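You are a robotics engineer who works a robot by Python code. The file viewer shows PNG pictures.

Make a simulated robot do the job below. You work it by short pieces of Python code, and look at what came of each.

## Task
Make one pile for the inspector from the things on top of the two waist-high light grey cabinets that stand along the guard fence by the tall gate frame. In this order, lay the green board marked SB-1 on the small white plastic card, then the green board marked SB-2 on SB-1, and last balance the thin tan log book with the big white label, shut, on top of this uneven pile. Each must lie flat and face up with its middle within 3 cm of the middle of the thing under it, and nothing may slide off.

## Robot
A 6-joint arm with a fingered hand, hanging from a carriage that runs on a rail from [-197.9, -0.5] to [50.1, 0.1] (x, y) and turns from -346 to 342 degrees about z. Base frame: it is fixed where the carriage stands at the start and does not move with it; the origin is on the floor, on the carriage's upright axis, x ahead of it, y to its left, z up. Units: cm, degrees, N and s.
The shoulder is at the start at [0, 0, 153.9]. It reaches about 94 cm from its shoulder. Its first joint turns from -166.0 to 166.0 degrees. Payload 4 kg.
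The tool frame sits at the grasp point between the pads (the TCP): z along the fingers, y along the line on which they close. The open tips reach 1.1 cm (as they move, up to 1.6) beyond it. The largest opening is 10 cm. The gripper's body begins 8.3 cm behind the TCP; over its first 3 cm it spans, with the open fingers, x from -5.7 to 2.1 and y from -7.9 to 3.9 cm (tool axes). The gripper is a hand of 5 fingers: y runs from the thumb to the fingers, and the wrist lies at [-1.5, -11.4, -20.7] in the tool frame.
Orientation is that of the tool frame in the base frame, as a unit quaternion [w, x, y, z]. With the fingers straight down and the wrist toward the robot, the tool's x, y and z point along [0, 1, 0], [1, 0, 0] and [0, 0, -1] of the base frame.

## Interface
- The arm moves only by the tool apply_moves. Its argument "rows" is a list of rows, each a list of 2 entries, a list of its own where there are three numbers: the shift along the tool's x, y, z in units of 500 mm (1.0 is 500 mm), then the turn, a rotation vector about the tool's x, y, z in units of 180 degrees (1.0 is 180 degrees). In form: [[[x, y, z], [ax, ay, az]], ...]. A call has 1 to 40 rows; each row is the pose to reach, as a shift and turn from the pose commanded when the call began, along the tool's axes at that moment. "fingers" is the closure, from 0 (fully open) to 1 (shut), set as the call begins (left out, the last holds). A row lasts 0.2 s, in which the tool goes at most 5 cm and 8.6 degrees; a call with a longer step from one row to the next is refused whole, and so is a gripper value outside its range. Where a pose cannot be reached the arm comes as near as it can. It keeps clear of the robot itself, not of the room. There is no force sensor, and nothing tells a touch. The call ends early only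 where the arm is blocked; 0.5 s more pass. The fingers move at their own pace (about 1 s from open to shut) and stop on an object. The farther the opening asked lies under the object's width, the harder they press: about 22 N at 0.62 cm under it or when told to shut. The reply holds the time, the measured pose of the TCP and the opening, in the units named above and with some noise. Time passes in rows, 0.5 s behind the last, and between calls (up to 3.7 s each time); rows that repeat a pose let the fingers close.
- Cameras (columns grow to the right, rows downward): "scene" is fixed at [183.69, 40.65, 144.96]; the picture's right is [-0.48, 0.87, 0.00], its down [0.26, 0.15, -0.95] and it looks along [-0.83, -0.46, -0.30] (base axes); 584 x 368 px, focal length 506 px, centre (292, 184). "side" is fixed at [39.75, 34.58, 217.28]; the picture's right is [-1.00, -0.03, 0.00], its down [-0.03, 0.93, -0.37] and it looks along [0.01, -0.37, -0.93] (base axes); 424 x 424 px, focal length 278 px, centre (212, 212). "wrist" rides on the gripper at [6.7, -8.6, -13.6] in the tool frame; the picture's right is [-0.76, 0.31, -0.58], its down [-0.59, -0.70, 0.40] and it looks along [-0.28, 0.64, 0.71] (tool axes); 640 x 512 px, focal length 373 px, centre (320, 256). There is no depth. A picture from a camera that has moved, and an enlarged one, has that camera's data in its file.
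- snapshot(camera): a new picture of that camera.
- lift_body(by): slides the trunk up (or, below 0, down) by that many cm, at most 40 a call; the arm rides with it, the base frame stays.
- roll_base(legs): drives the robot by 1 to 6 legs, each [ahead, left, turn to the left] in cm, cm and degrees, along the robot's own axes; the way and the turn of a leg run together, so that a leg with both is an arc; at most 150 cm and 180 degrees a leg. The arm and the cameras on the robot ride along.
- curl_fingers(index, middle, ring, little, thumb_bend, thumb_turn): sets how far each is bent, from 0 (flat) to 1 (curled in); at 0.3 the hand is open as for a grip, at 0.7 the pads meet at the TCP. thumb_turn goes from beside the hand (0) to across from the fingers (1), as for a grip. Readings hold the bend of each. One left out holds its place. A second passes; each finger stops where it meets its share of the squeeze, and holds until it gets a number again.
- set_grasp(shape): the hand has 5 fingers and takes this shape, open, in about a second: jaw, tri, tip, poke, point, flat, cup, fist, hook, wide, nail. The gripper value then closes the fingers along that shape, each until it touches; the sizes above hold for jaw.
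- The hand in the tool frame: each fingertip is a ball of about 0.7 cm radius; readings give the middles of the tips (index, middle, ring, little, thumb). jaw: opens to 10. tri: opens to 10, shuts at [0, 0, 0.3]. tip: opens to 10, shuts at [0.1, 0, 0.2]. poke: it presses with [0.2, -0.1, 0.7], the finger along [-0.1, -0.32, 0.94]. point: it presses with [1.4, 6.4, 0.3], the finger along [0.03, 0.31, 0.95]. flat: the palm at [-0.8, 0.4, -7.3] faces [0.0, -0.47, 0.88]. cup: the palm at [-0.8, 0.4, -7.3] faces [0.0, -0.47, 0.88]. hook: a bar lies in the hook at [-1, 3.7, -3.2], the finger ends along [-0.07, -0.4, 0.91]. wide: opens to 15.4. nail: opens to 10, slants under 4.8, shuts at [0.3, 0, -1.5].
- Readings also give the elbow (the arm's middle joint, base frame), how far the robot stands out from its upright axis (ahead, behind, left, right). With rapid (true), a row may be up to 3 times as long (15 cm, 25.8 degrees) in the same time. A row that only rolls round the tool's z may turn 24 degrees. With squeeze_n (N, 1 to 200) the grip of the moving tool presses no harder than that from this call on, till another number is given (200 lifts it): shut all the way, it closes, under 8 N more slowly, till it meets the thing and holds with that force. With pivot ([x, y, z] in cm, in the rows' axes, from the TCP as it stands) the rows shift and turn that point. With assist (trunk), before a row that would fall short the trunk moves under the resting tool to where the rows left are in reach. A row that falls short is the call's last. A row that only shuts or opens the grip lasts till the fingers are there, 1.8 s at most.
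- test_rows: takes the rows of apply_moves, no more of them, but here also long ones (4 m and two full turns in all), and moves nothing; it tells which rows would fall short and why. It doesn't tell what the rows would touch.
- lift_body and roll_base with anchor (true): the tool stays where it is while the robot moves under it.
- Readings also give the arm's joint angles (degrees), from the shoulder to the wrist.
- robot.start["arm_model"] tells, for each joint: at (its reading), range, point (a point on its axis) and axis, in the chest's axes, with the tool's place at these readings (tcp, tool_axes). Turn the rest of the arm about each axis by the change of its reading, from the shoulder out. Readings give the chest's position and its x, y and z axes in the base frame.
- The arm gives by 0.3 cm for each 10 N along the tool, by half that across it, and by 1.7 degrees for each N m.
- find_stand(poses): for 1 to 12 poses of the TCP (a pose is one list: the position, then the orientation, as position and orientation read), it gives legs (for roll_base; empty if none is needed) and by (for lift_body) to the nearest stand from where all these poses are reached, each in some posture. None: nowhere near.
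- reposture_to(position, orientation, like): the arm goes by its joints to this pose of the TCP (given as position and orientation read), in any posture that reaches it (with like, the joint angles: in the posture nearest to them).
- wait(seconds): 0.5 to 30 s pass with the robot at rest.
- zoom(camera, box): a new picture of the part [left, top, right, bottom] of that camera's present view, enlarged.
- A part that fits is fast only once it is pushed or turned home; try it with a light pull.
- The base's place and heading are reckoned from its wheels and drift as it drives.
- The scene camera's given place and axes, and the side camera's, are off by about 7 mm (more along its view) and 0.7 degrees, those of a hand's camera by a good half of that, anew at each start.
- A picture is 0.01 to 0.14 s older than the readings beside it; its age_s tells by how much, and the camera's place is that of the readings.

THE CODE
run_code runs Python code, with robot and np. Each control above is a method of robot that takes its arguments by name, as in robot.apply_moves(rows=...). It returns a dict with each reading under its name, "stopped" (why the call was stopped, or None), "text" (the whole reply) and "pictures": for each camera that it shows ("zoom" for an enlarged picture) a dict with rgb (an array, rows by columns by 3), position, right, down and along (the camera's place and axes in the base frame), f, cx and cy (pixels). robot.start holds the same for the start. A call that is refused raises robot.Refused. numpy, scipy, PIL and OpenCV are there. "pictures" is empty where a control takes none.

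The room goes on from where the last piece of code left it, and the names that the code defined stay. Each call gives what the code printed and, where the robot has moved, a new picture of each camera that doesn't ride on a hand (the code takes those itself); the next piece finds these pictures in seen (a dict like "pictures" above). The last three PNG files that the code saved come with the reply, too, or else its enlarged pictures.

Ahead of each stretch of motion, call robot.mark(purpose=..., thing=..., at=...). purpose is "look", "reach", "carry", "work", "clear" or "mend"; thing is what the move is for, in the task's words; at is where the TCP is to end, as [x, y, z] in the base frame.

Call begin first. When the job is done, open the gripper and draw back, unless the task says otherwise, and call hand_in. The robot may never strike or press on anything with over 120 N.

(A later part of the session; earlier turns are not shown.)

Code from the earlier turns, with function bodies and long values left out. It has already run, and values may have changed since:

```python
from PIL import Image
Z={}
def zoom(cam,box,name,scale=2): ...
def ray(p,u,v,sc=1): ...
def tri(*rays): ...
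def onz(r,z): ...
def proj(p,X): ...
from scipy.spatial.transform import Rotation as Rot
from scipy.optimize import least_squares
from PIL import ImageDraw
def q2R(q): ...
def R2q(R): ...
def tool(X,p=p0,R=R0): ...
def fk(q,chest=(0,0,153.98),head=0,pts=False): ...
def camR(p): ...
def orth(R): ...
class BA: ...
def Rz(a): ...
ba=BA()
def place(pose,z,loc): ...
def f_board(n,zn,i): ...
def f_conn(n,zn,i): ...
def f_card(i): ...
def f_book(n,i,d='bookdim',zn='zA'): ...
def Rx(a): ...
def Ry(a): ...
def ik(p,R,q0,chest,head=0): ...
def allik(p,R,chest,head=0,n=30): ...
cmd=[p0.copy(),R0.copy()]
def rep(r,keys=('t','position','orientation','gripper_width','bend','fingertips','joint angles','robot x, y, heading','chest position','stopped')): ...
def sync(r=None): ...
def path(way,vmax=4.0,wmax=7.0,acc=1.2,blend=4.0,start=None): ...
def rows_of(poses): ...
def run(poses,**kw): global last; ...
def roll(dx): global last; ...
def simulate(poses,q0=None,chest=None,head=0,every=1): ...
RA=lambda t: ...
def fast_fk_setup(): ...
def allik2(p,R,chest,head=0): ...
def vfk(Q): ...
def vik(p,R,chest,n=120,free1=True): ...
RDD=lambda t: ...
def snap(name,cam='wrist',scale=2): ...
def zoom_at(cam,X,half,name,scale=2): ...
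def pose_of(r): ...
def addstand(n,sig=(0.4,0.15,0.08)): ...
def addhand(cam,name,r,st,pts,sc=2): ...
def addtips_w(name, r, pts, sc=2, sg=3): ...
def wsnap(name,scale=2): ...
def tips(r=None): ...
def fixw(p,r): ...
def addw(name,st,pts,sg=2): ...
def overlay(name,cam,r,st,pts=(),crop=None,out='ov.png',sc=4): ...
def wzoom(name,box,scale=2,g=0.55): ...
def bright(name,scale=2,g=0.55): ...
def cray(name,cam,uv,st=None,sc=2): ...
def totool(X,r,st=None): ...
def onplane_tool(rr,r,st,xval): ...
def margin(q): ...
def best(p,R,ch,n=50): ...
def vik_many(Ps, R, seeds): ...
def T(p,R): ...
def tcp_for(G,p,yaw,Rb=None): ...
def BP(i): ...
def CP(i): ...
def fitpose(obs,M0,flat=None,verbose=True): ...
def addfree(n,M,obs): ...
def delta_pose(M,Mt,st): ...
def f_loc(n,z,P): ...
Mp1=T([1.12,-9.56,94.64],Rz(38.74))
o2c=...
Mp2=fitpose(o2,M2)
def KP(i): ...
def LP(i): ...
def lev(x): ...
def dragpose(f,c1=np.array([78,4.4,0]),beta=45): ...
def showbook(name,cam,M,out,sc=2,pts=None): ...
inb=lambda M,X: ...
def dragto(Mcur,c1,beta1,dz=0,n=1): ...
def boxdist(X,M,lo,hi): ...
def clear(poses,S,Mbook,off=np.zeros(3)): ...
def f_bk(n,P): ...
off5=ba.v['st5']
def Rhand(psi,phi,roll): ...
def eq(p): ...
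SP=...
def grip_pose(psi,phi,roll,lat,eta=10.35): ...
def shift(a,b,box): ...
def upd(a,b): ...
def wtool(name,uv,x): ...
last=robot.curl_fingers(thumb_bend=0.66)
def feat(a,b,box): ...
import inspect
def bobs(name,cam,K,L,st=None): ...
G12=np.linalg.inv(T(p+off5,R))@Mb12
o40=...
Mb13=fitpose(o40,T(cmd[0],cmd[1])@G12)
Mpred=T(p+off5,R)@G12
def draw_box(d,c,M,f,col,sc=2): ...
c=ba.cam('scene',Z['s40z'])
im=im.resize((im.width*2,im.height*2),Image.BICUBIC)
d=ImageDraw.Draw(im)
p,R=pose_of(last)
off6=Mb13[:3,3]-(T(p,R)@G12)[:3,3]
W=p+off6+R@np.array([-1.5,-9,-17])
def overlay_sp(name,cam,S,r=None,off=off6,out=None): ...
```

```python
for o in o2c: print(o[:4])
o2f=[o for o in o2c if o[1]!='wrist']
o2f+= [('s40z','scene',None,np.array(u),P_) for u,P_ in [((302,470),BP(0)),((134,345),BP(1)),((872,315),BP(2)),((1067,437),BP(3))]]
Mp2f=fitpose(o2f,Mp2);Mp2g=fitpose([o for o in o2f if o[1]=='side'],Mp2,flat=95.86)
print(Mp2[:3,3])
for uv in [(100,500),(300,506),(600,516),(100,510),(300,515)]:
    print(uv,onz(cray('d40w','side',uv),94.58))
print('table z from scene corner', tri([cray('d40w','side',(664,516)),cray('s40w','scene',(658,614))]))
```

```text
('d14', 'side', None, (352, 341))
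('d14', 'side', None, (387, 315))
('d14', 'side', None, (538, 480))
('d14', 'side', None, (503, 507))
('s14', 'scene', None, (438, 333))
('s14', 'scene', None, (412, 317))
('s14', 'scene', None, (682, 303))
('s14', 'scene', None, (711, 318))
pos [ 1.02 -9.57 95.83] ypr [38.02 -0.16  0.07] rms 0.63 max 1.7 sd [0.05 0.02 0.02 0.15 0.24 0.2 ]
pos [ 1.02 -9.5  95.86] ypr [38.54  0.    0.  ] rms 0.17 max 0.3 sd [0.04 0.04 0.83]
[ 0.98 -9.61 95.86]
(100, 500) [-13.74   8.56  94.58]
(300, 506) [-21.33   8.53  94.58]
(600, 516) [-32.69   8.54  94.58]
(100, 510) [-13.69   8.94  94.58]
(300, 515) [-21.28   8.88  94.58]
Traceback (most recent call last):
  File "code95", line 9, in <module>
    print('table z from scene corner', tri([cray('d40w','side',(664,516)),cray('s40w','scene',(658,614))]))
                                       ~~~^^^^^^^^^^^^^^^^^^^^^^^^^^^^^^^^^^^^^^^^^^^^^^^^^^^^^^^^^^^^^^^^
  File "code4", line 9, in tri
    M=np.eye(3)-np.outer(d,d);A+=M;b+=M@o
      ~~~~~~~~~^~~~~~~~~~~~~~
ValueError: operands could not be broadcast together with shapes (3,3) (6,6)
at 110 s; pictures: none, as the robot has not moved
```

```python
YB=38.3;uu=Rz(YB)@[1.,0,0];vv=Rz(YB)@[0,1.,0]
Cc=np.array([1.02,-9.55,0])-0.31*uu;Cc[2]=97.05
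G13=np.linalg.inv(T(pose_of(last)[0]+off6,pose_of(last)[1]))@Mb13
def rot(ax,deg): return Rot.from_rotvec(np.radians(deg)*np.array(ax,float)).as_matrix()
Fc=np.array([-0.3,-1.46,-2.12])
def Gof(G,dphi):
    Rr=rot([1,0,0],-dphi);M=np.eye(4);M[:3,:3]=Rr@G[:3,:3];M[:3,3]=Fc+Rr@(G[:3,3]-Fc)
    M[:3,3]+=M[:3,1]*0.35*dphi/19
    return M
def book_at(t,yawb,du,dv,tdir,lift=0):
    M=T(Cc+du*uu+dv*vv,Rz(yawb));ax=Rz(tdir)@[1.,0,0]
    E=Cc-2.98*vv+0.66*uu*np.sign(tdir-YB);Rr=rot(ax,t)
    return T(E+Rr@(M[:3,3]-E)+[0,0,lift],Rr@M[:3,:3])
HS=np.array([[-1.5,-11.4,-20.7,4.3],[-0.9,-11.4,-20.7,4.2],[-2.1,-11.4,-20.7,4.2],[1.3,-11.9,-16.5,.5],[-4.3,-11.9,-16.5,.5],[1.3,-10.5,-14.6,.5],[-4.3,-10.5,-14.6,.5],[-1.5,-9.6,-12.8,.5],[7.2,-9.7,-14.8,2.0]])
def report(Mb_,G):
    H=Mb_@np.linalg.inv(G);p,R=H[:3,3],H[:3,:3]
    X=HS[:,:3]@R.T+p;dc=boxdist(X,np.eye(4),(-35,-40,0),(47,8.9,94.58))-HS[:,3]
    low=min((Mb_[:3,:3]@(KP(i)-[0,0,.8])+Mb_[:3,3])[2] for i in range(4))-94.58
    sb=inb(Mb_,np.array([Mp2[:3,:3]@BP(i)+Mp2[:3,3] for i in range(4)]))[:,2].max()
    phi=np.degrees(np.arcsin(-R[2,2]));psi=np.degrees(np.arctan2(R[0,2],-R[1,2]))
    print('TCP',p,'psi %.1f phi %.1f roll %.1f'%(psi,phi,np.degrees(np.arcsin(R[2,0]))),'hand',dc.round(1),'corner %.2f sb2 %.2f'%(low,-sb))
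    return p-off6,R
print(G13, np.degrees(np.arcsin(-Gof(G13,19)[1,1])))
yawb=30.3;PL=[]
for t,dphi,lift in [(12.5,0,0.8),(12.5,0,0),(11,5,0),(8,11,0),(5,16,0),(2,19.5,0)]:
    PL.append(report(book_at(t,yawb,0,0.6,40.5,lift),Gof(G13,dphi)))
for dz in [0,-3,-5]:
    print(dz);simulate([tuple(cmd)]+PL,chest=np.array(last['chest position'])+[0,0,dz],head=0.3)
```

```text
[[ 0.98  0.18  0.01  0.19]
 [ 0.01 -0.09  1.   -1.87]
 [ 0.18 -0.98 -0.09  9.19]
 [ 0.    0.    0.    1.  ]] 23.5720413218866
TCP [ -5.08  -3.27 103.16] psi 40.9 phi 17.4 roll 0.6 hand [1.6 2.  1.4 3.5 1.6 2.9 2.4 2.7 4.7] corner 1.11 sb2 1.00
TCP [ -5.08  -3.27 102.36] psi 40.9 phi 17.4 roll 0.6 hand [1.1 1.5 0.9 3.1 0.8 2.2 1.6 1.9 4.2] corner 0.31 sb2 0.22
TCP [ -5.08  -3.29 101.82] psi 41.0 phi 20.9 roll 0.6 hand [1.8 2.2 1.6 3.6 1.5 2.7 2.1 2.3 4.6] corner 0.57 sb2 0.32
TCP [ -5.13  -3.25 100.92] psi 41.0 phi 23.9 roll 0.6 hand [2.1 2.5 1.9 3.9 1.6 2.9 2.1 2.2 4.8] corner 1.08 sb2 0.52
TCP [ -5.18  -3.22 100.07] psi 41.1 phi 25.9 roll 0.6 hand [2.1 2.5 1.9 3.9 1.5 2.8 1.9 1.9 4.7] corner 1.60 sb2 0.72
TCP [-5.22 -3.19 99.29] psi 41.1 phi 26.4 roll 0.6 hand [1.8 2.2 1.5 3.7 0.9 2.4 1.3 1.3 4.5] corner 2.12 sb2 0.91
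0
0 [ -7.25  -3.65 110.98] [-18.  37.  53.  62.  30.   0.] e0.00 elbow [-54.   8. 106.] j4 [-30.  16. 102.] j5 [-24.  10. 102.]
1 [ -4.75  -3.42 103.03] [-20.  51.  20.  74.  24.  19.] e2.35 elbow [-49.  11. 112.] j4 [-28.  18. 101.] j5 [-23.  12. 100.]
2 [ -4.75  -3.42 102.23] [-20.  50.  20.  74.  24.  20.] e2.67 elbow [-49.  10. 112.] j4 [-28.  18. 100.] j5 [-23.  12.  99.]
3 [ -4.75  -3.44 101.69] [-20.  51.  19.  73.  21.  20.] e2.15 elbow [-49.  11. 113.] j4 [-28.  18. 101.] j5 [-23.  12. 100.]
4 [ -4.8   -3.41 100.79] [-20.  52.  19.  73.  19.  20.] e1.87 elbow [-48.  11. 113.] j4 [-28.  19. 101.] j5 [-23.  12. 100.]
5 [-4.85 -3.37 99.94] [-20.  52.  18.  72.  17.  20.] e1.78 elbow [-48.  11. 113.] j4 [-28.  19. 101.] j5 [-23.  13. 100.]
6 [-4.89 -3.34 99.16] [-20.  51.  18.  72.  16.  20.] e1.95 elbow [-48.  11. 113.] j4 [-28.  19. 100.] j5 [-23.  12.  99.]
-3
0 [ -7.25  -3.65 110.98] [-18.  36.  61.  58.  26.  -7.] e0.00 elbow [-54.   8. 102.] j4 [-30.  15. 102.] j5 [-24.  10. 102.]
1 [ -4.75  -3.42 103.03] [-20.  53.  20.  75.  24.  17.] e1.22 elbow [-48.  11. 111.] j4 [-27.  19. 100.] j5 [-22.  13.  99.]
2 [ -4.75  -3.42 102.23] [-20.  52.  20.  75.  24.  18.] e1.52 elbow [-48.  11. 110.] j4 [-27.  19.  99.] j5 [-22.  12.  99.]
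3 [ -4.75  -3.44 101.69] [-20.  53.  19.  74.  21.  18.] e1.03 elbow [-48.  11. 111.] j4 [-27.  19. 100.] j5 [-22.  13.  99.]
4 [ -4.8   -3.41 100.79] [-21.  54.  19.  74.  18.  18.] e0.76 elbow [-48.  11. 111.] j4 [-27.  19. 100.] j5 [-22.  13.  99.]
5 [-4.85 -3.37 99.94] [-21.  54.  18.  74.  16.  18.] e0.66 elbow [-48.  11. 111.] j4 [-27.  19. 100.] j5 [-22.  13.  99.]
6 [-4.89 -3.34 99.16] [-21.  53.  18.  73.  16.  19.] e0.83 elbow [-48.  11. 111.] j4 [-27.  19.  99.] j5 [-22.  13.  99.]
-5
0 [ -7.25  -3.65 110.98] [-18.  36.  65.  57.  24. -10.] e0.00 elbow [-54.   8. 100.] j4 [-30.  15. 101.] j5 [-24.  10. 102.]
1 [ -4.75  -3.42 103.03] [-20.  54.  20.  75.  24.  16.] e0.51 elbow [-48.  11. 109.] j4 [-26.  19.  99.] j5 [-21.  13.  99.]
2 [ -4.75  -3.42 102.23] [-20.  54.  20.  75.  24.  17.] e0.79 elbow [-48.  11. 109.] j4 [-26.  19.  99.] j5 [-22.  13.  98.]
3 [ -4.75  -3.44 101.69] [-20.  55.  19.  75.  21.  17.] e0.32 elbow [-47.  11. 110.] j4 [-26.  20.  99.] j5 [-21.  13.  99.]
4 [ -4.8   -3.41 100.79] [-21.  55.  19.  75.  18.  17.] e0.06 elbow [-47.  12. 110.] j4 [-26.  20.  99.] j5 [-21.  13.  99.]
5 [-4.85 -3.37 99.94] [-21.  54.  22.  74.  15.  14.] e0.00 elbow [-48.  11. 109.] j4 [-26.  20.  99.] j5 [-21.  14.  99.]
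6 [-4.89 -3.34 99.16] [-21.  55.  18.  74.  16.  17.] e0.12 elbow [-47.  12. 110.] j4 [-26.  20.  99.] j5 [-22.  13.  98.]
at 110 s; pictures: none, as the robot has not moved
```

```python
simulate(PL,chest=np.array(last['chest position'])+[5,0,0],head=0.3)
roll(5)
zoom_at('scene',[4,-8,104],36,'s41')
zoom_at('side',[2,-6,104],62,'d41')
```

```text
0 [ -4.75  -3.42 103.03] [-22.  43.  34.  77.  23.  15.] e0.00 elbow [-47.  11. 108.] j4 [-25.  20.  99.] j5 [-21.  13.  98.]
1 [ -4.75  -3.42 102.23] [-22.  47.  21.  81.  25.  23.] e0.05 elbow [-45.  11. 111.] j4 [-25.  20.  98.] j5 [-21.  13.  98.]
2 [ -4.75  -3.44 101.69] [-23.  41.  37.  76.  19.  13.] e0.00 elbow [-48.  10. 108.] j4 [-26.  20.  99.] j5 [-21.  13.  98.]
3 [ -4.8   -3.41 100.79] [-23.  40.  41.  75.  16.  10.] e0.00 elbow [-48.  10. 107.] j4 [-26.  20.  99.] j5 [-21.  13.  99.]
4 [-4.85 -3.37 99.94] [-23.  40.  41.  74.  14.  10.] e0.00 elbow [-48.  10. 107.] j4 [-26.  20.  99.] j5 [-21.  14.  99.]
5 [-4.89 -3.34 99.16] [-23.  40.  39.  75.  14.  11.] e0.00 elbow [-48.  10. 107.] j4 [-26.  20.  99.] j5 [-21.  14.  98.]
t: 111.1
position: [-2.52, -3.86, 111.0]
orientation: [0.606, 0.69, 0.294, 0.265]
gripper_width: 1.83
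shape: fingers
bend: [0.87, 0.87, 1.0, 0.99, 0.67, 1.0]
fingertips: [[0.4, -1.47, -2.07], [-0.99, -1.55, -2.18], [-2.37, -2.18, -5.2], [-3.38, -1.9, -5.41], [-0.09, -2.99, 0.88]]
joint angles: [-18.3, 37.2, 0.0, 53.6, 61.9, 29.4, -0.2]
elbow: [-48.71, 7.93, 105.5]
trunk travel left (down, up): [-28.2, 31.8]
robot x, y, heading: [-72.7, -0.16, -0.1]
stands out: [71.8, 9.6, 21.2, 11.0]
chest position: [-73.06, -0.21, 132.82]
chest axes: [[1.0, 0.0024, -0.0001], [-0.0024, 1.0, 0.0001], [0.0001, -0.0001, 1.0]]
at 111 s; pictures: scene, side, s41.png, d41.png
```

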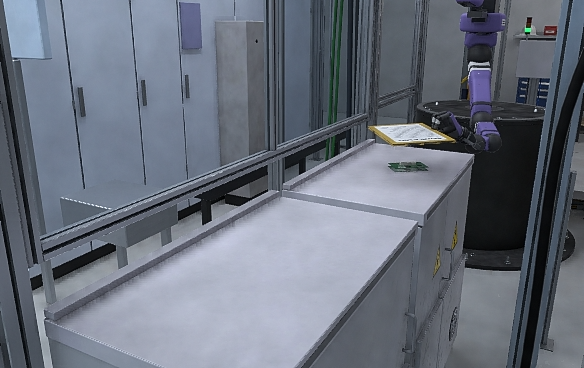

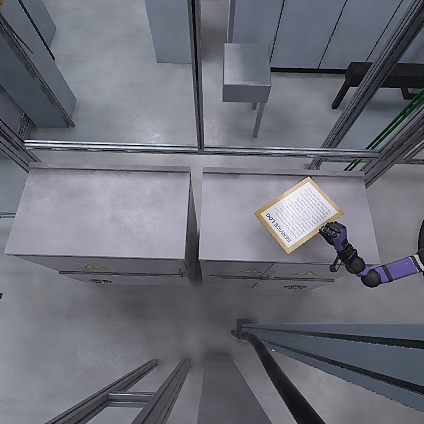

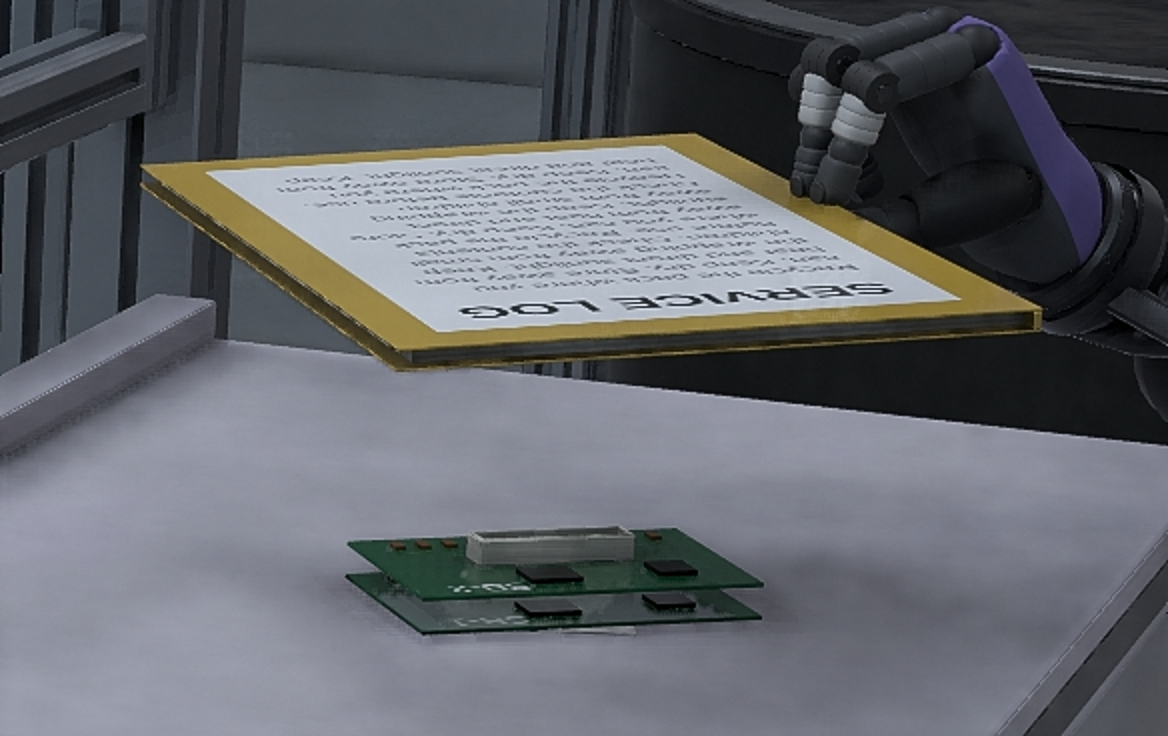

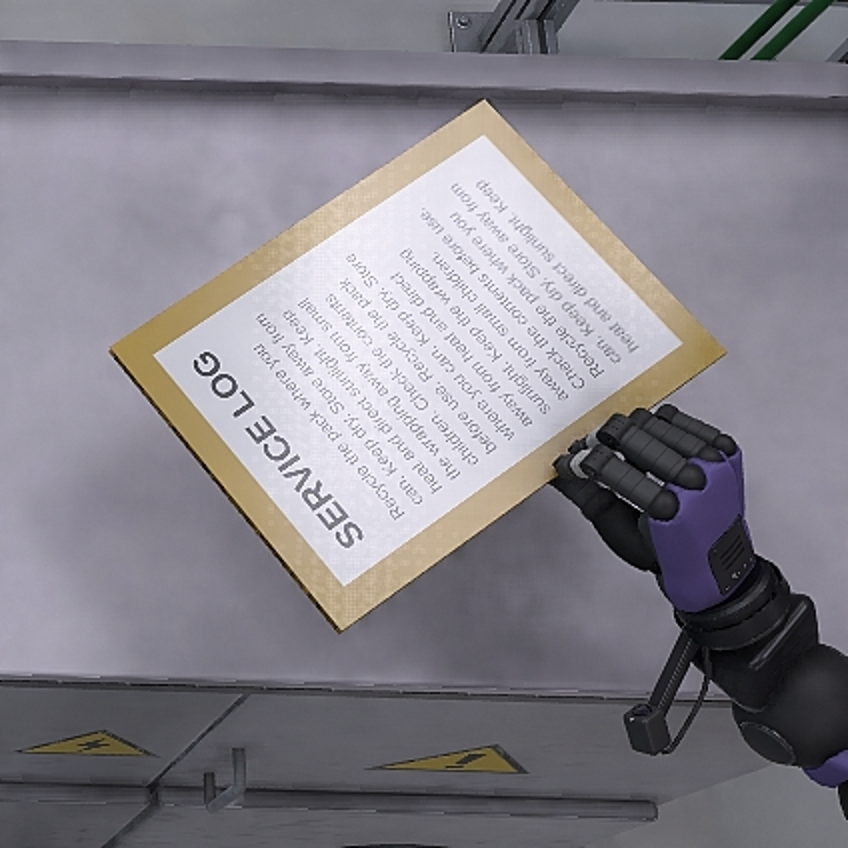

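```python
o41=bobs('s41','scene',[(397,350),(140,165),(695,133),(1042,310)],[(438,333),(205,171),(671,145),(961,300)])+bobs('d41','side',[(109,349),(486,99),(727,353),(342,631)],[(153,353),(483,135),(682,345),(345,586)])
Mb14=fitpose(o41,Mb13)
p,R=pose_of(last);off6=Mb14[:3,3]-(T(p,R)@G12)[:3,3];print(off6)
G14=np.linalg.inv(T(p+off6,R))@Mb14;print(G14)
PL=[]
for t,dphi,lift in [(12.5,0,5.5),(12.5,0,1.0),(12.5,0,0),(11,5,0),(8,11,0),(5,16,0),(2,19.5,0)]:
    PL.append(report(book_at(t,yawb,0,0.6,40.5,lift),Gof(G14,dphi)))
Pa=path([PL[0]],vmax=2,wmax=3,acc=0.7)
q=simulate(Pa,head=0)
simulate(PL[1:],q0=q,chest=np.array(last['chest position'])+[0,0,-4.5],head=0)
print(robot.test_rows(rows=rows_of(Pa))['text'])
```

```text
pos [  3.91  -9.36 108.09] ypr [36.05  0.52  2.05] rms 0.77 max 3.3 sd [0.05 0.03 0.03 0.14 0.1  0.08]
[-0.18  0.44  0.09]
[[ 0.98  0.18  0.01  0.19]
 [ 0.   -0.09  1.   -1.87]
 [ 0.18 -0.98 -0.09  9.19]
 [ 0.    0.    0.    1.  ]]
TCP [ -5.08  -3.29 107.89] psi 41.0 phi 17.6 roll 0.7 hand [5.4 5.7 5.4 7.2 6.4 7.4 7.1 7.5 8.2] corner 5.81 sb2 5.59
TCP [ -5.08  -3.29 103.39] psi 41.0 phi 17.6 roll 0.7 hand [1.8 2.2 1.6 3.7 1.9 3.1 2.6 3.  4.8] corner 1.31 sb2 1.20
TCP [ -5.08  -3.29 102.39] psi 41.0 phi 17.6 roll 0.7 hand [1.1 1.6 0.9 3.2 0.9 2.3 1.6 2.  4.3] corner 0.31 sb2 0.22
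TCP [ -5.08  -3.31 101.84] psi 41.1 phi 21.1 roll 0.7 hand [1.8 2.2 1.6 3.7 1.5 2.8 2.2 2.4 4.7] corner 0.57 sb2 0.32
TCP [ -5.14  -3.27 100.95] psi 41.1 phi 24.1 roll 0.7 hand [2.1 2.5 1.9 3.9 1.7 2.9 2.2 2.3 4.8] corner 1.08 sb2 0.52
TCP [ -5.18  -3.24 100.1 ] psi 41.2 phi 26.1 roll 0.7 hand [2.1 2.5 2.  3.9 1.5 2.8 2.  2.  4.8] corner 1.60 sb2 0.72
TCP [-5.22 -3.2  99.32] psi 41.2 phi 26.6 roll 0.7 hand [1.8 2.2 1.6 3.7 1.  2.4 1.3 1.4 4.5] corner 2.12 sb2 0.91
0 [ -2.7   -3.85 110.76] [-19.  37.  54.  62.  28.  -1.] e0.00 elbow [-49.   8. 105.] j4 [-25.  16. 102.] j5 [-20.  10. 102.]
1 [ -3.05  -3.83 110.29] [-19.  37.  55.  63.  27.  -1.] e0.00 elbow [-49.   8. 105.] j4 [-25.  16. 102.] j5 [-20.  11. 102.]
2 [ -3.55  -3.8  109.61] [-20.  37.  55.  65.  24.  -1.] e0.00 elbow [-49.   8. 105.] j4 [-26.  17. 102.] j5 [-20.  11. 103.]
3 [ -4.06  -3.78 108.93] [-21.  37.  56.  67.  22.  -2.] e0.00 elbow [-49.   9. 105.] j4 [-26.  18. 103.] j5 [-21.  12. 103.]
4 [ -4.51  -3.75 108.31] [-22.  37.  56.  69.  20.  -2.] e0.00 elbow [-50.   9. 105.] j4 [-26.  18. 103.] j5 [-21.  12. 103.]
5 [ -4.8   -3.73 107.93] [-22.  37.  56.  70.  19.  -2.] e0.00 elbow [-50.   9. 105.] j4 [-26.  19. 103.] j5 [-21.  13. 103.]
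6 [ -4.9   -3.73 107.79] [-22.  37.  56.  71.  18.  -2.] e0.00 elbow [-50.   9. 105.] j4 [-26.  19. 103.] j5 [-21.  13. 103.]
0 [ -4.9   -3.73 103.29] [-22.  37.  56.  71.  18.  -2.] e0.00 elbow [-50.   9. 101.] j4 [-26.  19.  99.] j5 [-21.  13.  99.]
1 [ -4.9   -3.73 102.29] [-22.  37.  53.  71.  19.   0.] e0.00 elbow [-49.   9. 101.] j4 [-26.  19.  98.] j5 [-21.  13.  98.]
2 [ -4.9   -3.75 101.75] [-22.  37.  56.  71.  15.  -2.] e0.00 elbow [-50.   9. 101.] j4 [-26.  19.  98.] j5 [-21.  13.  99.]
3 [ -4.96  -3.71 100.85] [-22.  36.  57.  71.  12.  -3.] e0.00 elbow [-50.   9. 101.] j4 [-27.  19.  99.] j5 [-21.  13.  99.]
4 [ -5.    -3.68 100.  ] [-23.  36.  58.  71.  10.  -3.] e0.00 elbow [-50.   9. 101.] j4 [-27.  19.  99.] j5 [-22.  13.  99.]
5 [-5.04 -3.64 99.22] [-23.  36.  56.  71.  10.  -2.] e0.00 elbow [-50.   9. 101.] j4 [-27.  19.  98.] j5 [-22.  13.  98.]
every row is in reach
fingertips at the last pose, as now bent (base frame): [[-6.2, -1.4, 107.0], [-7.3, -2.3, 107.0], [-10.3, -0.8, 107.2], [-11.2, -1.4, 107.6], [-5.1, -3.5, 104.7]]
at 111 s; pictures: scene, side
```

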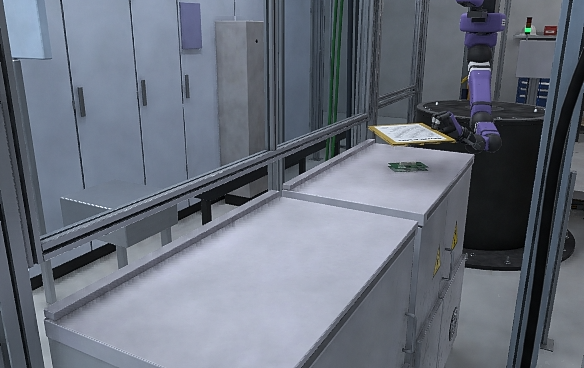

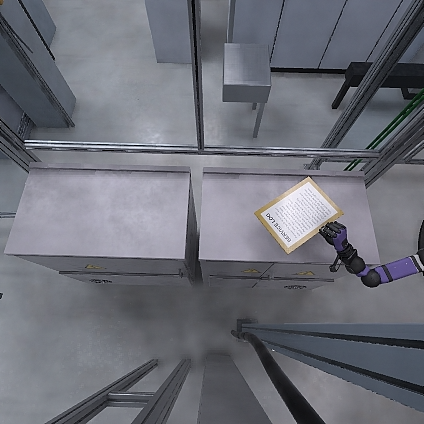

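```python
robot.mark(purpose='carry',thing='thin tan log book',at=[-5.0,-3.6,99.2])
run(Pa);print(last['t'],last['bend'],last['fingertips'],last['joint angles'],last['chest position'],last['elbow'])
zoom_at('scene',[1,-8,101],36,'s42')
zoom_at('side',[-1,-8,103],56,'d42')
wzoom('w42z',[0,230,400,512])
```

```text
rows 7 err [-0.02  0.15 -0.06] [ 0.09 -0.17 -0.19] stopped None
112.9 [0.87, 0.87, 1.0, 0.99, 0.67, 1.0] [[0.4, -1.47, -2.07], [-0.99, -1.55, -2.18], [-2.37, -2.18, -5.2], [-3.38, -1.9, -5.41], [-0.09, -3.12, 0.79]] [-22.2, 37.2, 0.0, 55.5, 71.2, 18.5, -1.7] [-73.04, -0.21, 132.82] [-49.48, 9.68, 105.71]
at 113 s; pictures: scene, side, s42.png, d42.png, w42z.png
```

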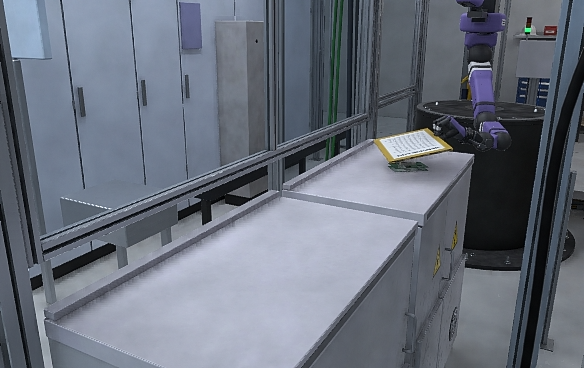

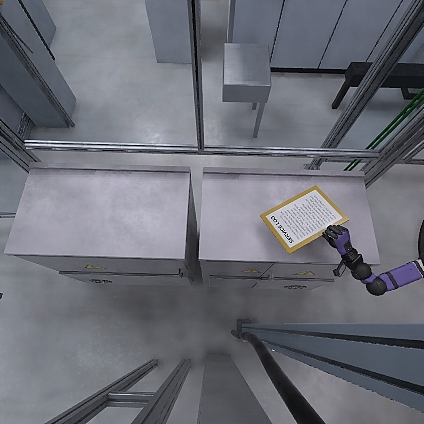

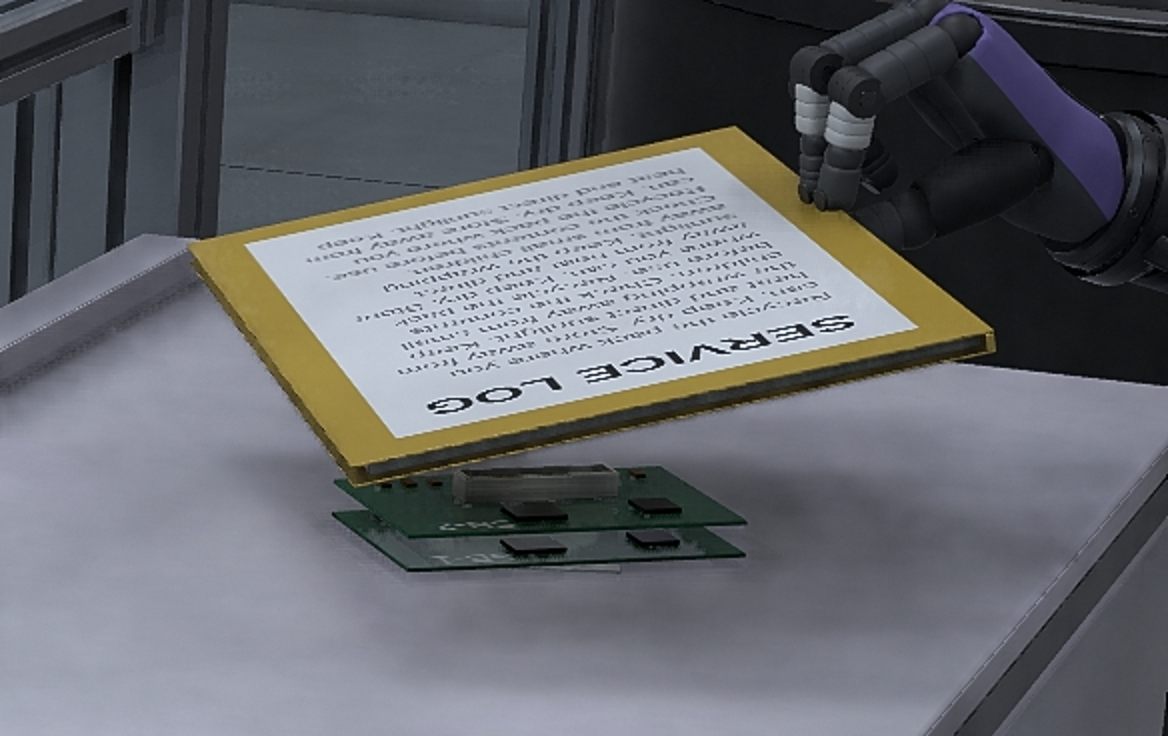

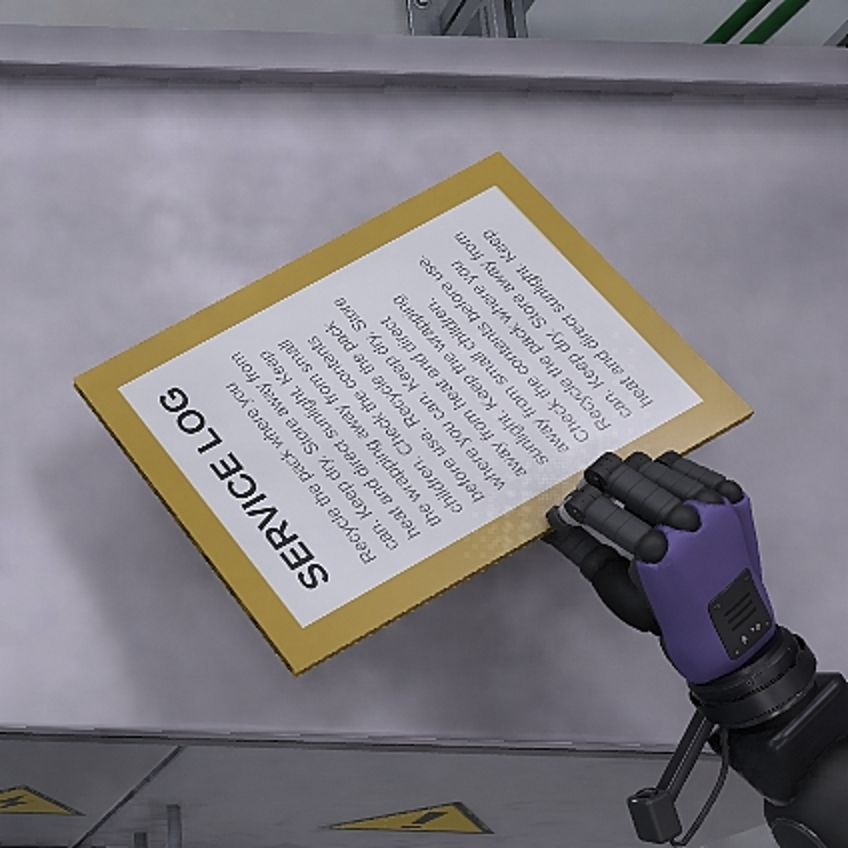

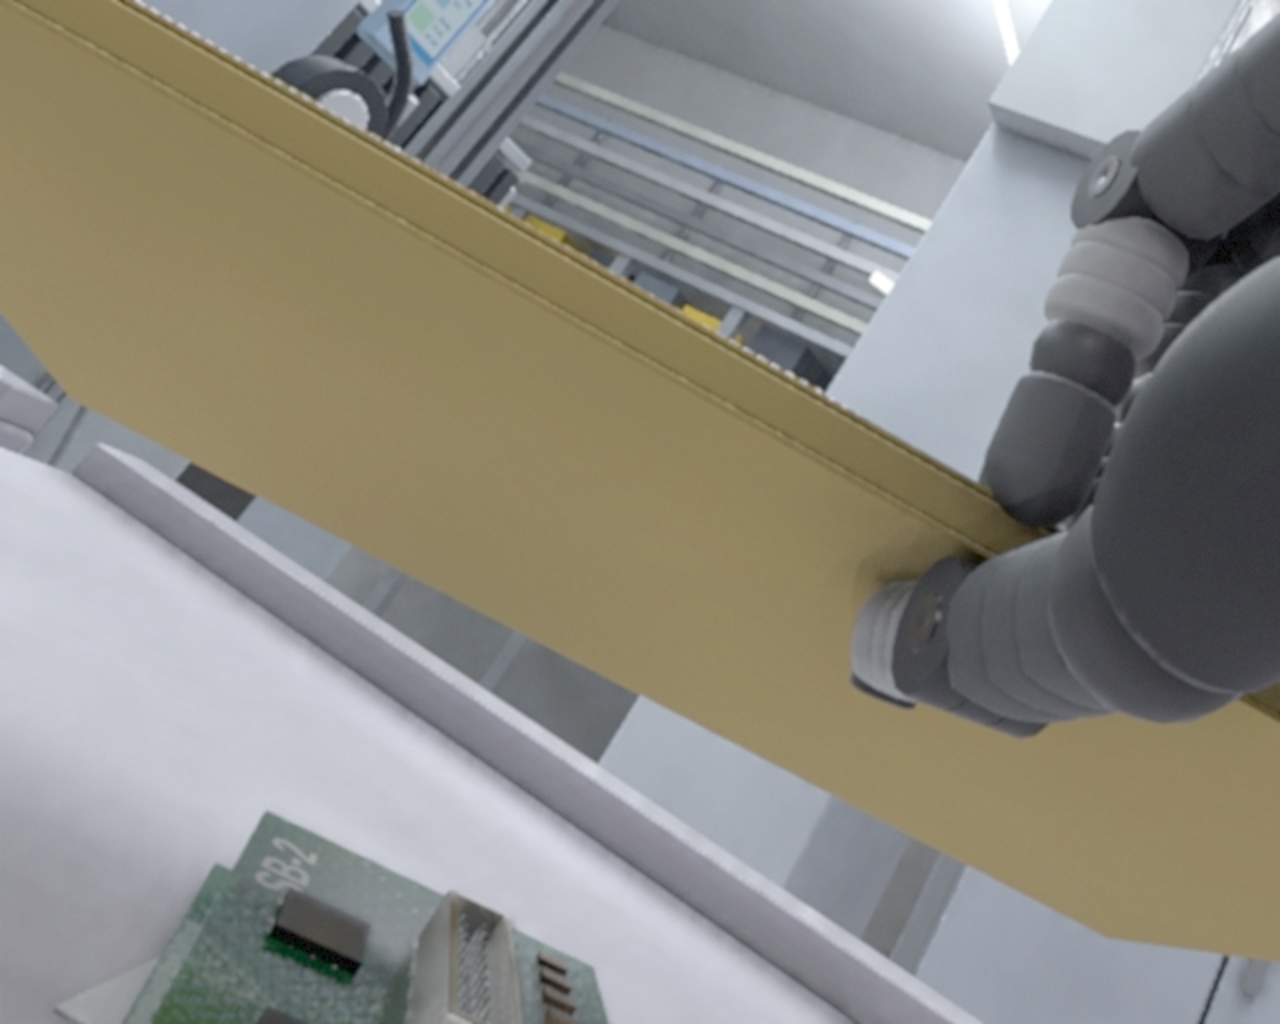

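```python
o42=bobs('s42','scene',[(353,466),(187,244),(735,126),(994,330)],[(397,438),(245,244),(700,148),(919,328)])+bobs('d42','side',[(74,381),(498,151),(754,411),(296,672)],[(117,389),(496,185),(703,404),(304,627)])
Mb15=fitpose(o42,T(cmd[0],cmd[1])@G14)
Mt=book_at(12.5,yawb,0,0.6,40.5,5.5)
print('target',Mt[:3,3],Rot.from_matrix(Mt[:3,:3]).as_euler('ZYX',degrees=True))
dd=Mb15[:3,3]-Mt[:3,3];print('du dv dz',dd@uu,dd@vv,dd[2])
p,R=pose_of(last)
# wrist camera check: far underside corners of the book, and the boards
def wcam(name,off):
    c=dict(Z[name]);c['position']=c['position']+off;return c
c=wcam('w42z',off6)
for i in (0,1): print('book',i,proj(c,Mb15[:3,:3]@(KP(i)-[0,0,.8])+Mb15[:3,3])*2)
for M,n in [(Mp2,'sb2'),(Mp1,'sb1')]:
    for i in (0,1): print(n,i,proj(c,M[:3,:3]@BP(i)+M[:3,3])*2,'conn',proj(c,M[:3,:3]@CP(i)+M[:3,3])*2)
```

```text
pos [  0.47  -9.37 103.35] ypr [30.45  1.83 12.26] rms 0.44 max 1.6 sd [0.05 0.03 0.03 0.15 0.1  0.08]
target [  0.46  -9.34 103.33] [30.54  2.2  12.31]
du dv dz -0.011591707886944823 -0.03370221170113005 0.021601268375363247
book 0 [ 58.83 412.71]
book 1 [1117.09  945.34]
sb2 0 [266.89 831.62] conn [458.61 908.33]
sb2 1 [602.97 985.42] conn [519.55 936.38]
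sb1 0 [215.88 886.68] conn [409.42 970.21]
sb1 1 [ 561.73 1038.5 ] conn [472.25 997.81]
at 113 s; pictures: none, as the robot has not moved
```

```python
c_before=np.array(last['chest position']);cmd_before=[cmd[0].copy(),cmd[1].copy()]
last=robot.lift_body(by=-4.4);print(last['text'])
zoom_at('scene',[1,-8,99],36,'s43')
zoom_at('side',[-1,-8,99],54,'d43')
wzoom('w43z',[0,270,400,512])
```

```text
t: 114.0
position: [-4.78, -3.57, 103.35]
orientation: [0.552, 0.758, 0.276, 0.21]
gripper_width: 1.82
shape: fingers
bend: [0.87, 0.87, 1.0, 0.99, 0.67, 1.0]
fingertips: [[0.4, -1.47, -2.07], [-0.99, -1.55, -2.18], [-2.37, -2.18, -5.2], [-3.38, -1.9, -5.41], [-0.09, -3.12, 0.79]]
joint angles: [-22.2, 37.2, 0.0, 55.0, 71.3, 18.7, -1.3]
elbow: [-49.45, 9.2, 101.5]
trunk travel left (down, up): [-23.8, 36.2]
robot x, y, heading: [-72.67, -0.16, -0.1]
stands out: [69.0, 9.8, 24.4, 11.0]
chest position: [-73.01, -0.27, 128.7]
chest axes: [[1.0, 0.0024, -0.0003], [-0.0024, 1.0, 0.0], [0.0003, 0.0, 1.0]]
at 114 s; pictures: scene, side, s43.png, d43.png, w43z.png
```

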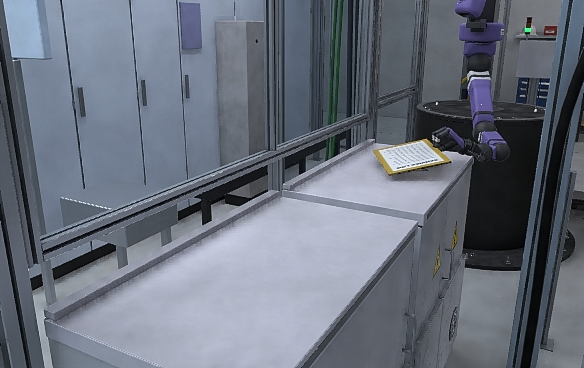

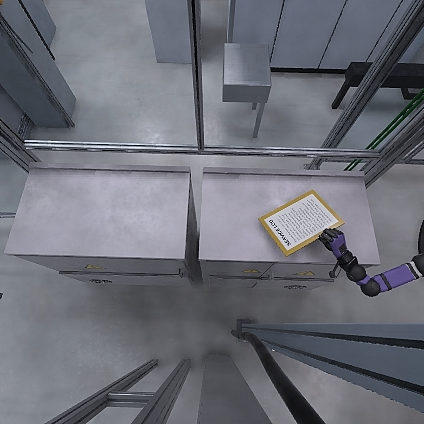

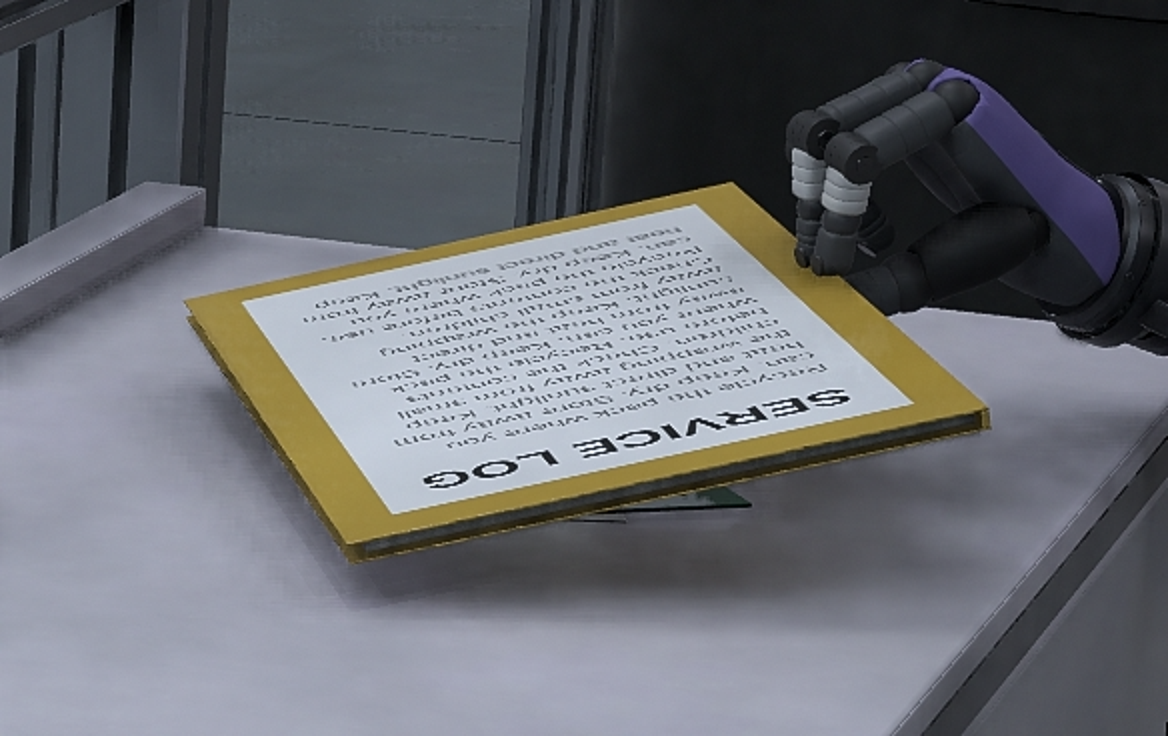

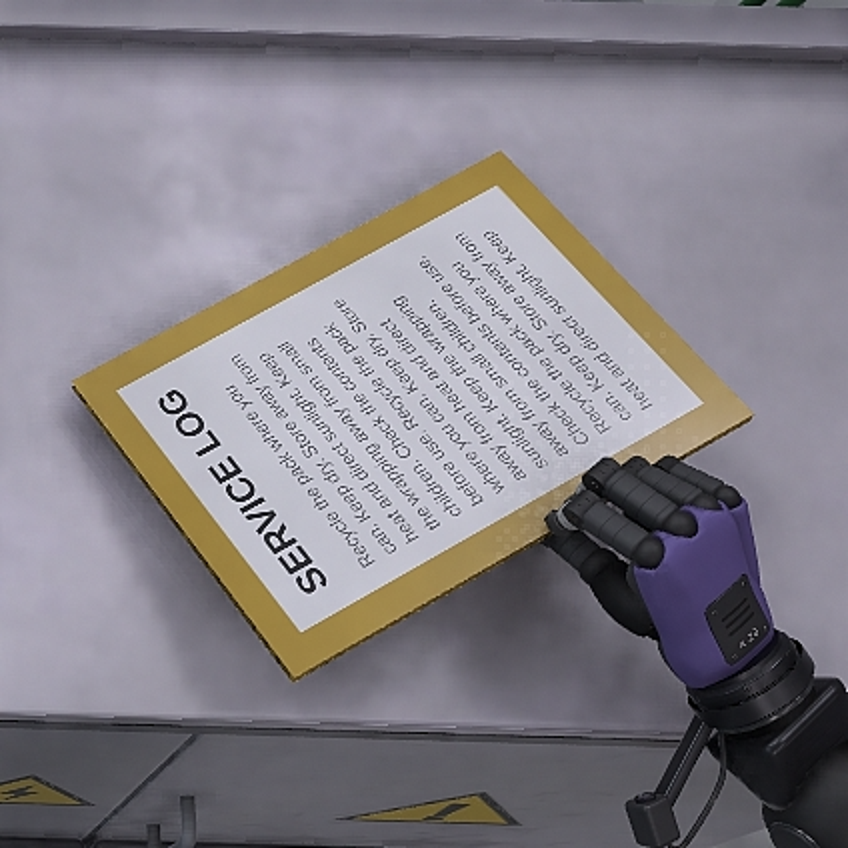

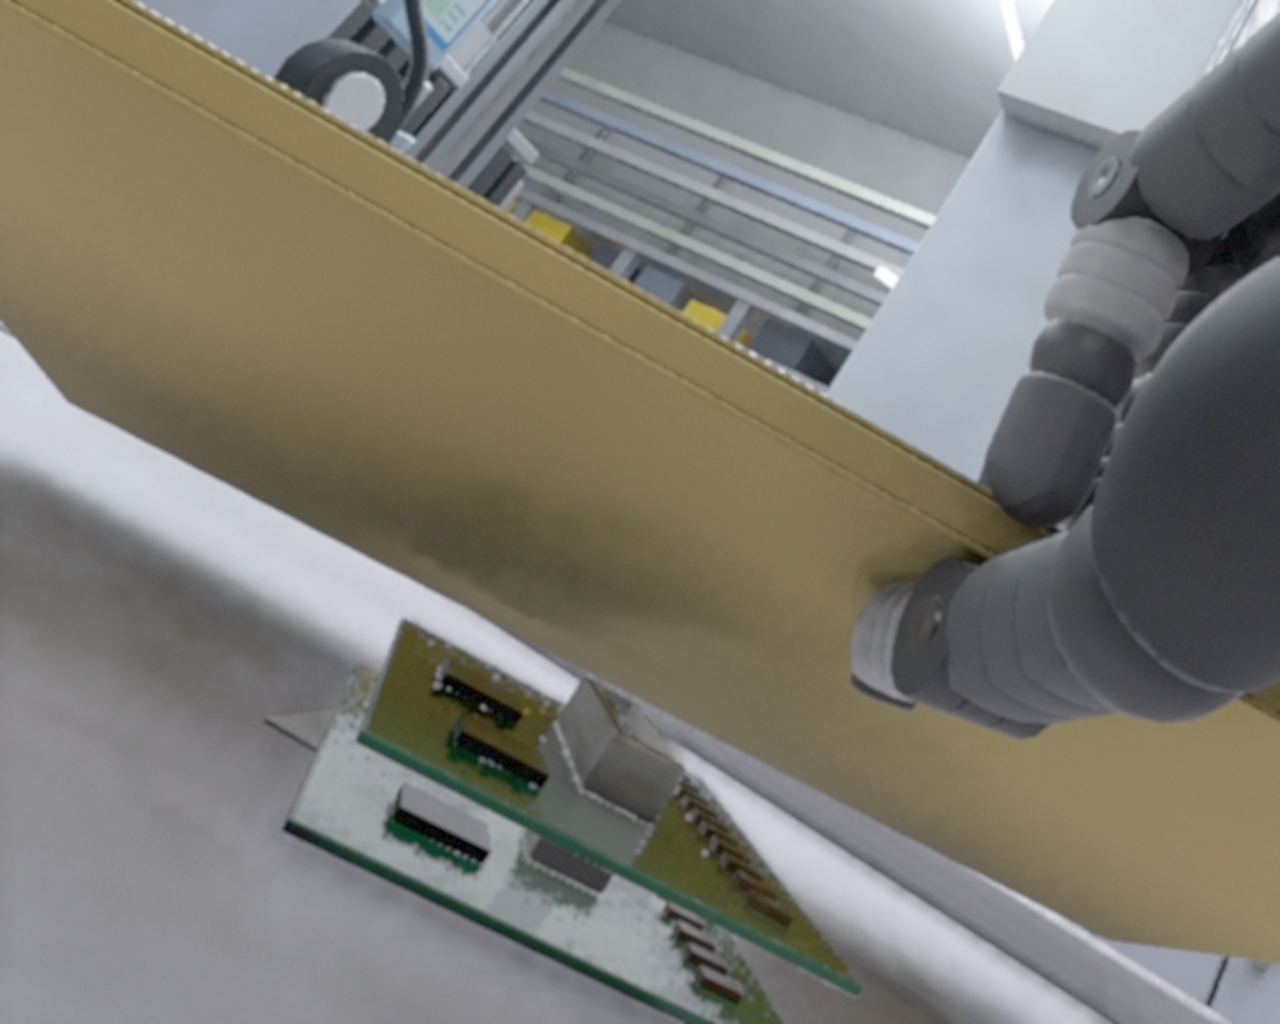

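```python
o43=bobs('s43','scene',[(348,543),(183,302),(731,182),(989,408)],[(392,515),(241,302),(696,204),(914,404)])+bobs('d43','side',[(72,384),(500,151),(754,416),(294,678)],[(116,391),(497,185),(703,407),(302,632)])
Mb16=fitpose(o43,Mb15)
KU=lambda i:KP(i)-[0,0,.8]
def mv(M,x): return T(M[:3,3]+x[:3],Rot.from_rotvec(np.radians(x[3:6])).as_matrix()@M[:3,:3])
def joint(ob,M0,wn,wb,w2,w1=[],fix2=o2f,sw=2.0,free2=0.02):
    cams={o[0]:ba.cam(o[1],Z[o[0]],stand=o[2]) for o in ob+o2f}
    c0=wcam(wn,off6)
    def unpack(x):
        c=dict(c0);Rr=Rot.from_rotvec(np.radians(x[3:6])).as_matrix();c['position']=c0['position']+x[:3]
        for k in('right','down','along'):c[k]=Rr@c0[k]
        c['f']=c0['f']*(1+x[18]/100)
        return c,mv(M0,x[6:12]),mv(Mp2f,x[12:18]),mv(Mp1,np.r_[x[19:22],0,0,0])
    def res(x):
        c,M,M2,M1=unpack(x);r=[x[:3]/0.4,x[3:6]/0.8,x[15:17]/free2,[x[18]/0.3],(x[19:22]-[.04,.06,-.03])/0.05]
        f=lambda cam,M,P_:proj(cam,M[:3,:3]@P_+M[:3,3])*2
        r+=[(f(cams[o[0]],M,o[4])-o[3])/2 for o in ob]+[(f(cams[o[0]],M2,o[4])-o[3])/2 for o in fix2]
        if not fix2: r+=[x[12:15]/0.3]
        r+=[(f(c,M1,P_)-u)/sw for u,P_ in w1]+[(f(c,M,P_)-u)/sw for u,P_ in wb]+[(f(c,M2,P_)-u)/sw for u,P_ in w2]
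        return np.concatenate(r)
    o=least_squares(res,np.zeros(22));c,M,M2,M1=unpack(o.x)
    print('cam',o.x[:6],o.x[18].round(2),'wrist res',(o.fun[-2*(len(wb)+len(w2)+len(w1)):]*sw).round(0),'rms %.2f'%np.sqrt((o.fun**2).mean()))
    com=M[:3,:3]@[0,0,.4]+M[:3,3];Cn=M2[:3,:3]@[-0.31,0,1.2]+M2[:3,3];d=M[:3,3]-Cn
    gap=[-inb(M,np.array([M2[:3,:3]@CP(i)+M2[:3,3]]))[0,2] for i in range(4)]
    print('book',M[:3,3],Rot.from_matrix(M[:3,:3]).as_euler('ZYX',degrees=True),'sb2',M2[:3,3],Rot.from_matrix(M2[:3,:3]).as_euler('ZYX',degrees=True))
    print('book-conn du %.2f dv %.2f'%(d@uu,d@vv),'gaps',np.round(gap,2),'sb2-sb1 du %.2f dv %.2f'%((M2[:3,3]-M1[:3,3])@uu,(M2[:3,3]-M1[:3,3])@vv))
    return c,M,M2
wb43=[((68,400),KU(0)),((1108,938),KU(1))]
w243=[((404,619),BP(0)),((361,731),BP(3)),((861,986),BP(2)),((584,678),CP(0)),((620,731),CP(3)),((684,770),CP(2))]
c43,Mb16j,M2j=joint(o43,Mb16,'w43z',wb43,w243,[((287,819),BP(3))])
wzoom('w43y',[70,370,290,512])
```

```text
pos [ 0.45 -9.39 98.91] ypr [30.48  2.03 12.39] rms 0.55 max 1.8 sd [0.05 0.03 0.03 0.15 0.1  0.08]
cam [-0.68  0.22 -0.11 -0.13  0.47  0.27] 0.06 wrist res [ 0.  0.  0.  2. -1. -0. -1. -1. -1. -1.  0.  2.  2. -2. -1.  1.  2. -2.] rms 0.68
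book [ 0.46 -9.38 98.93] [30.48  2.01 12.31] sb2 [ 1.01 -9.57 95.81] [38.09 -0.16  0.08]
book-conn du 0.01 dv 0.49 gaps [1.13 1.14 2.42 2.41] sb2-sb1 du -0.18 dv 0.04
at 114 s; pictures: w43y.png
```

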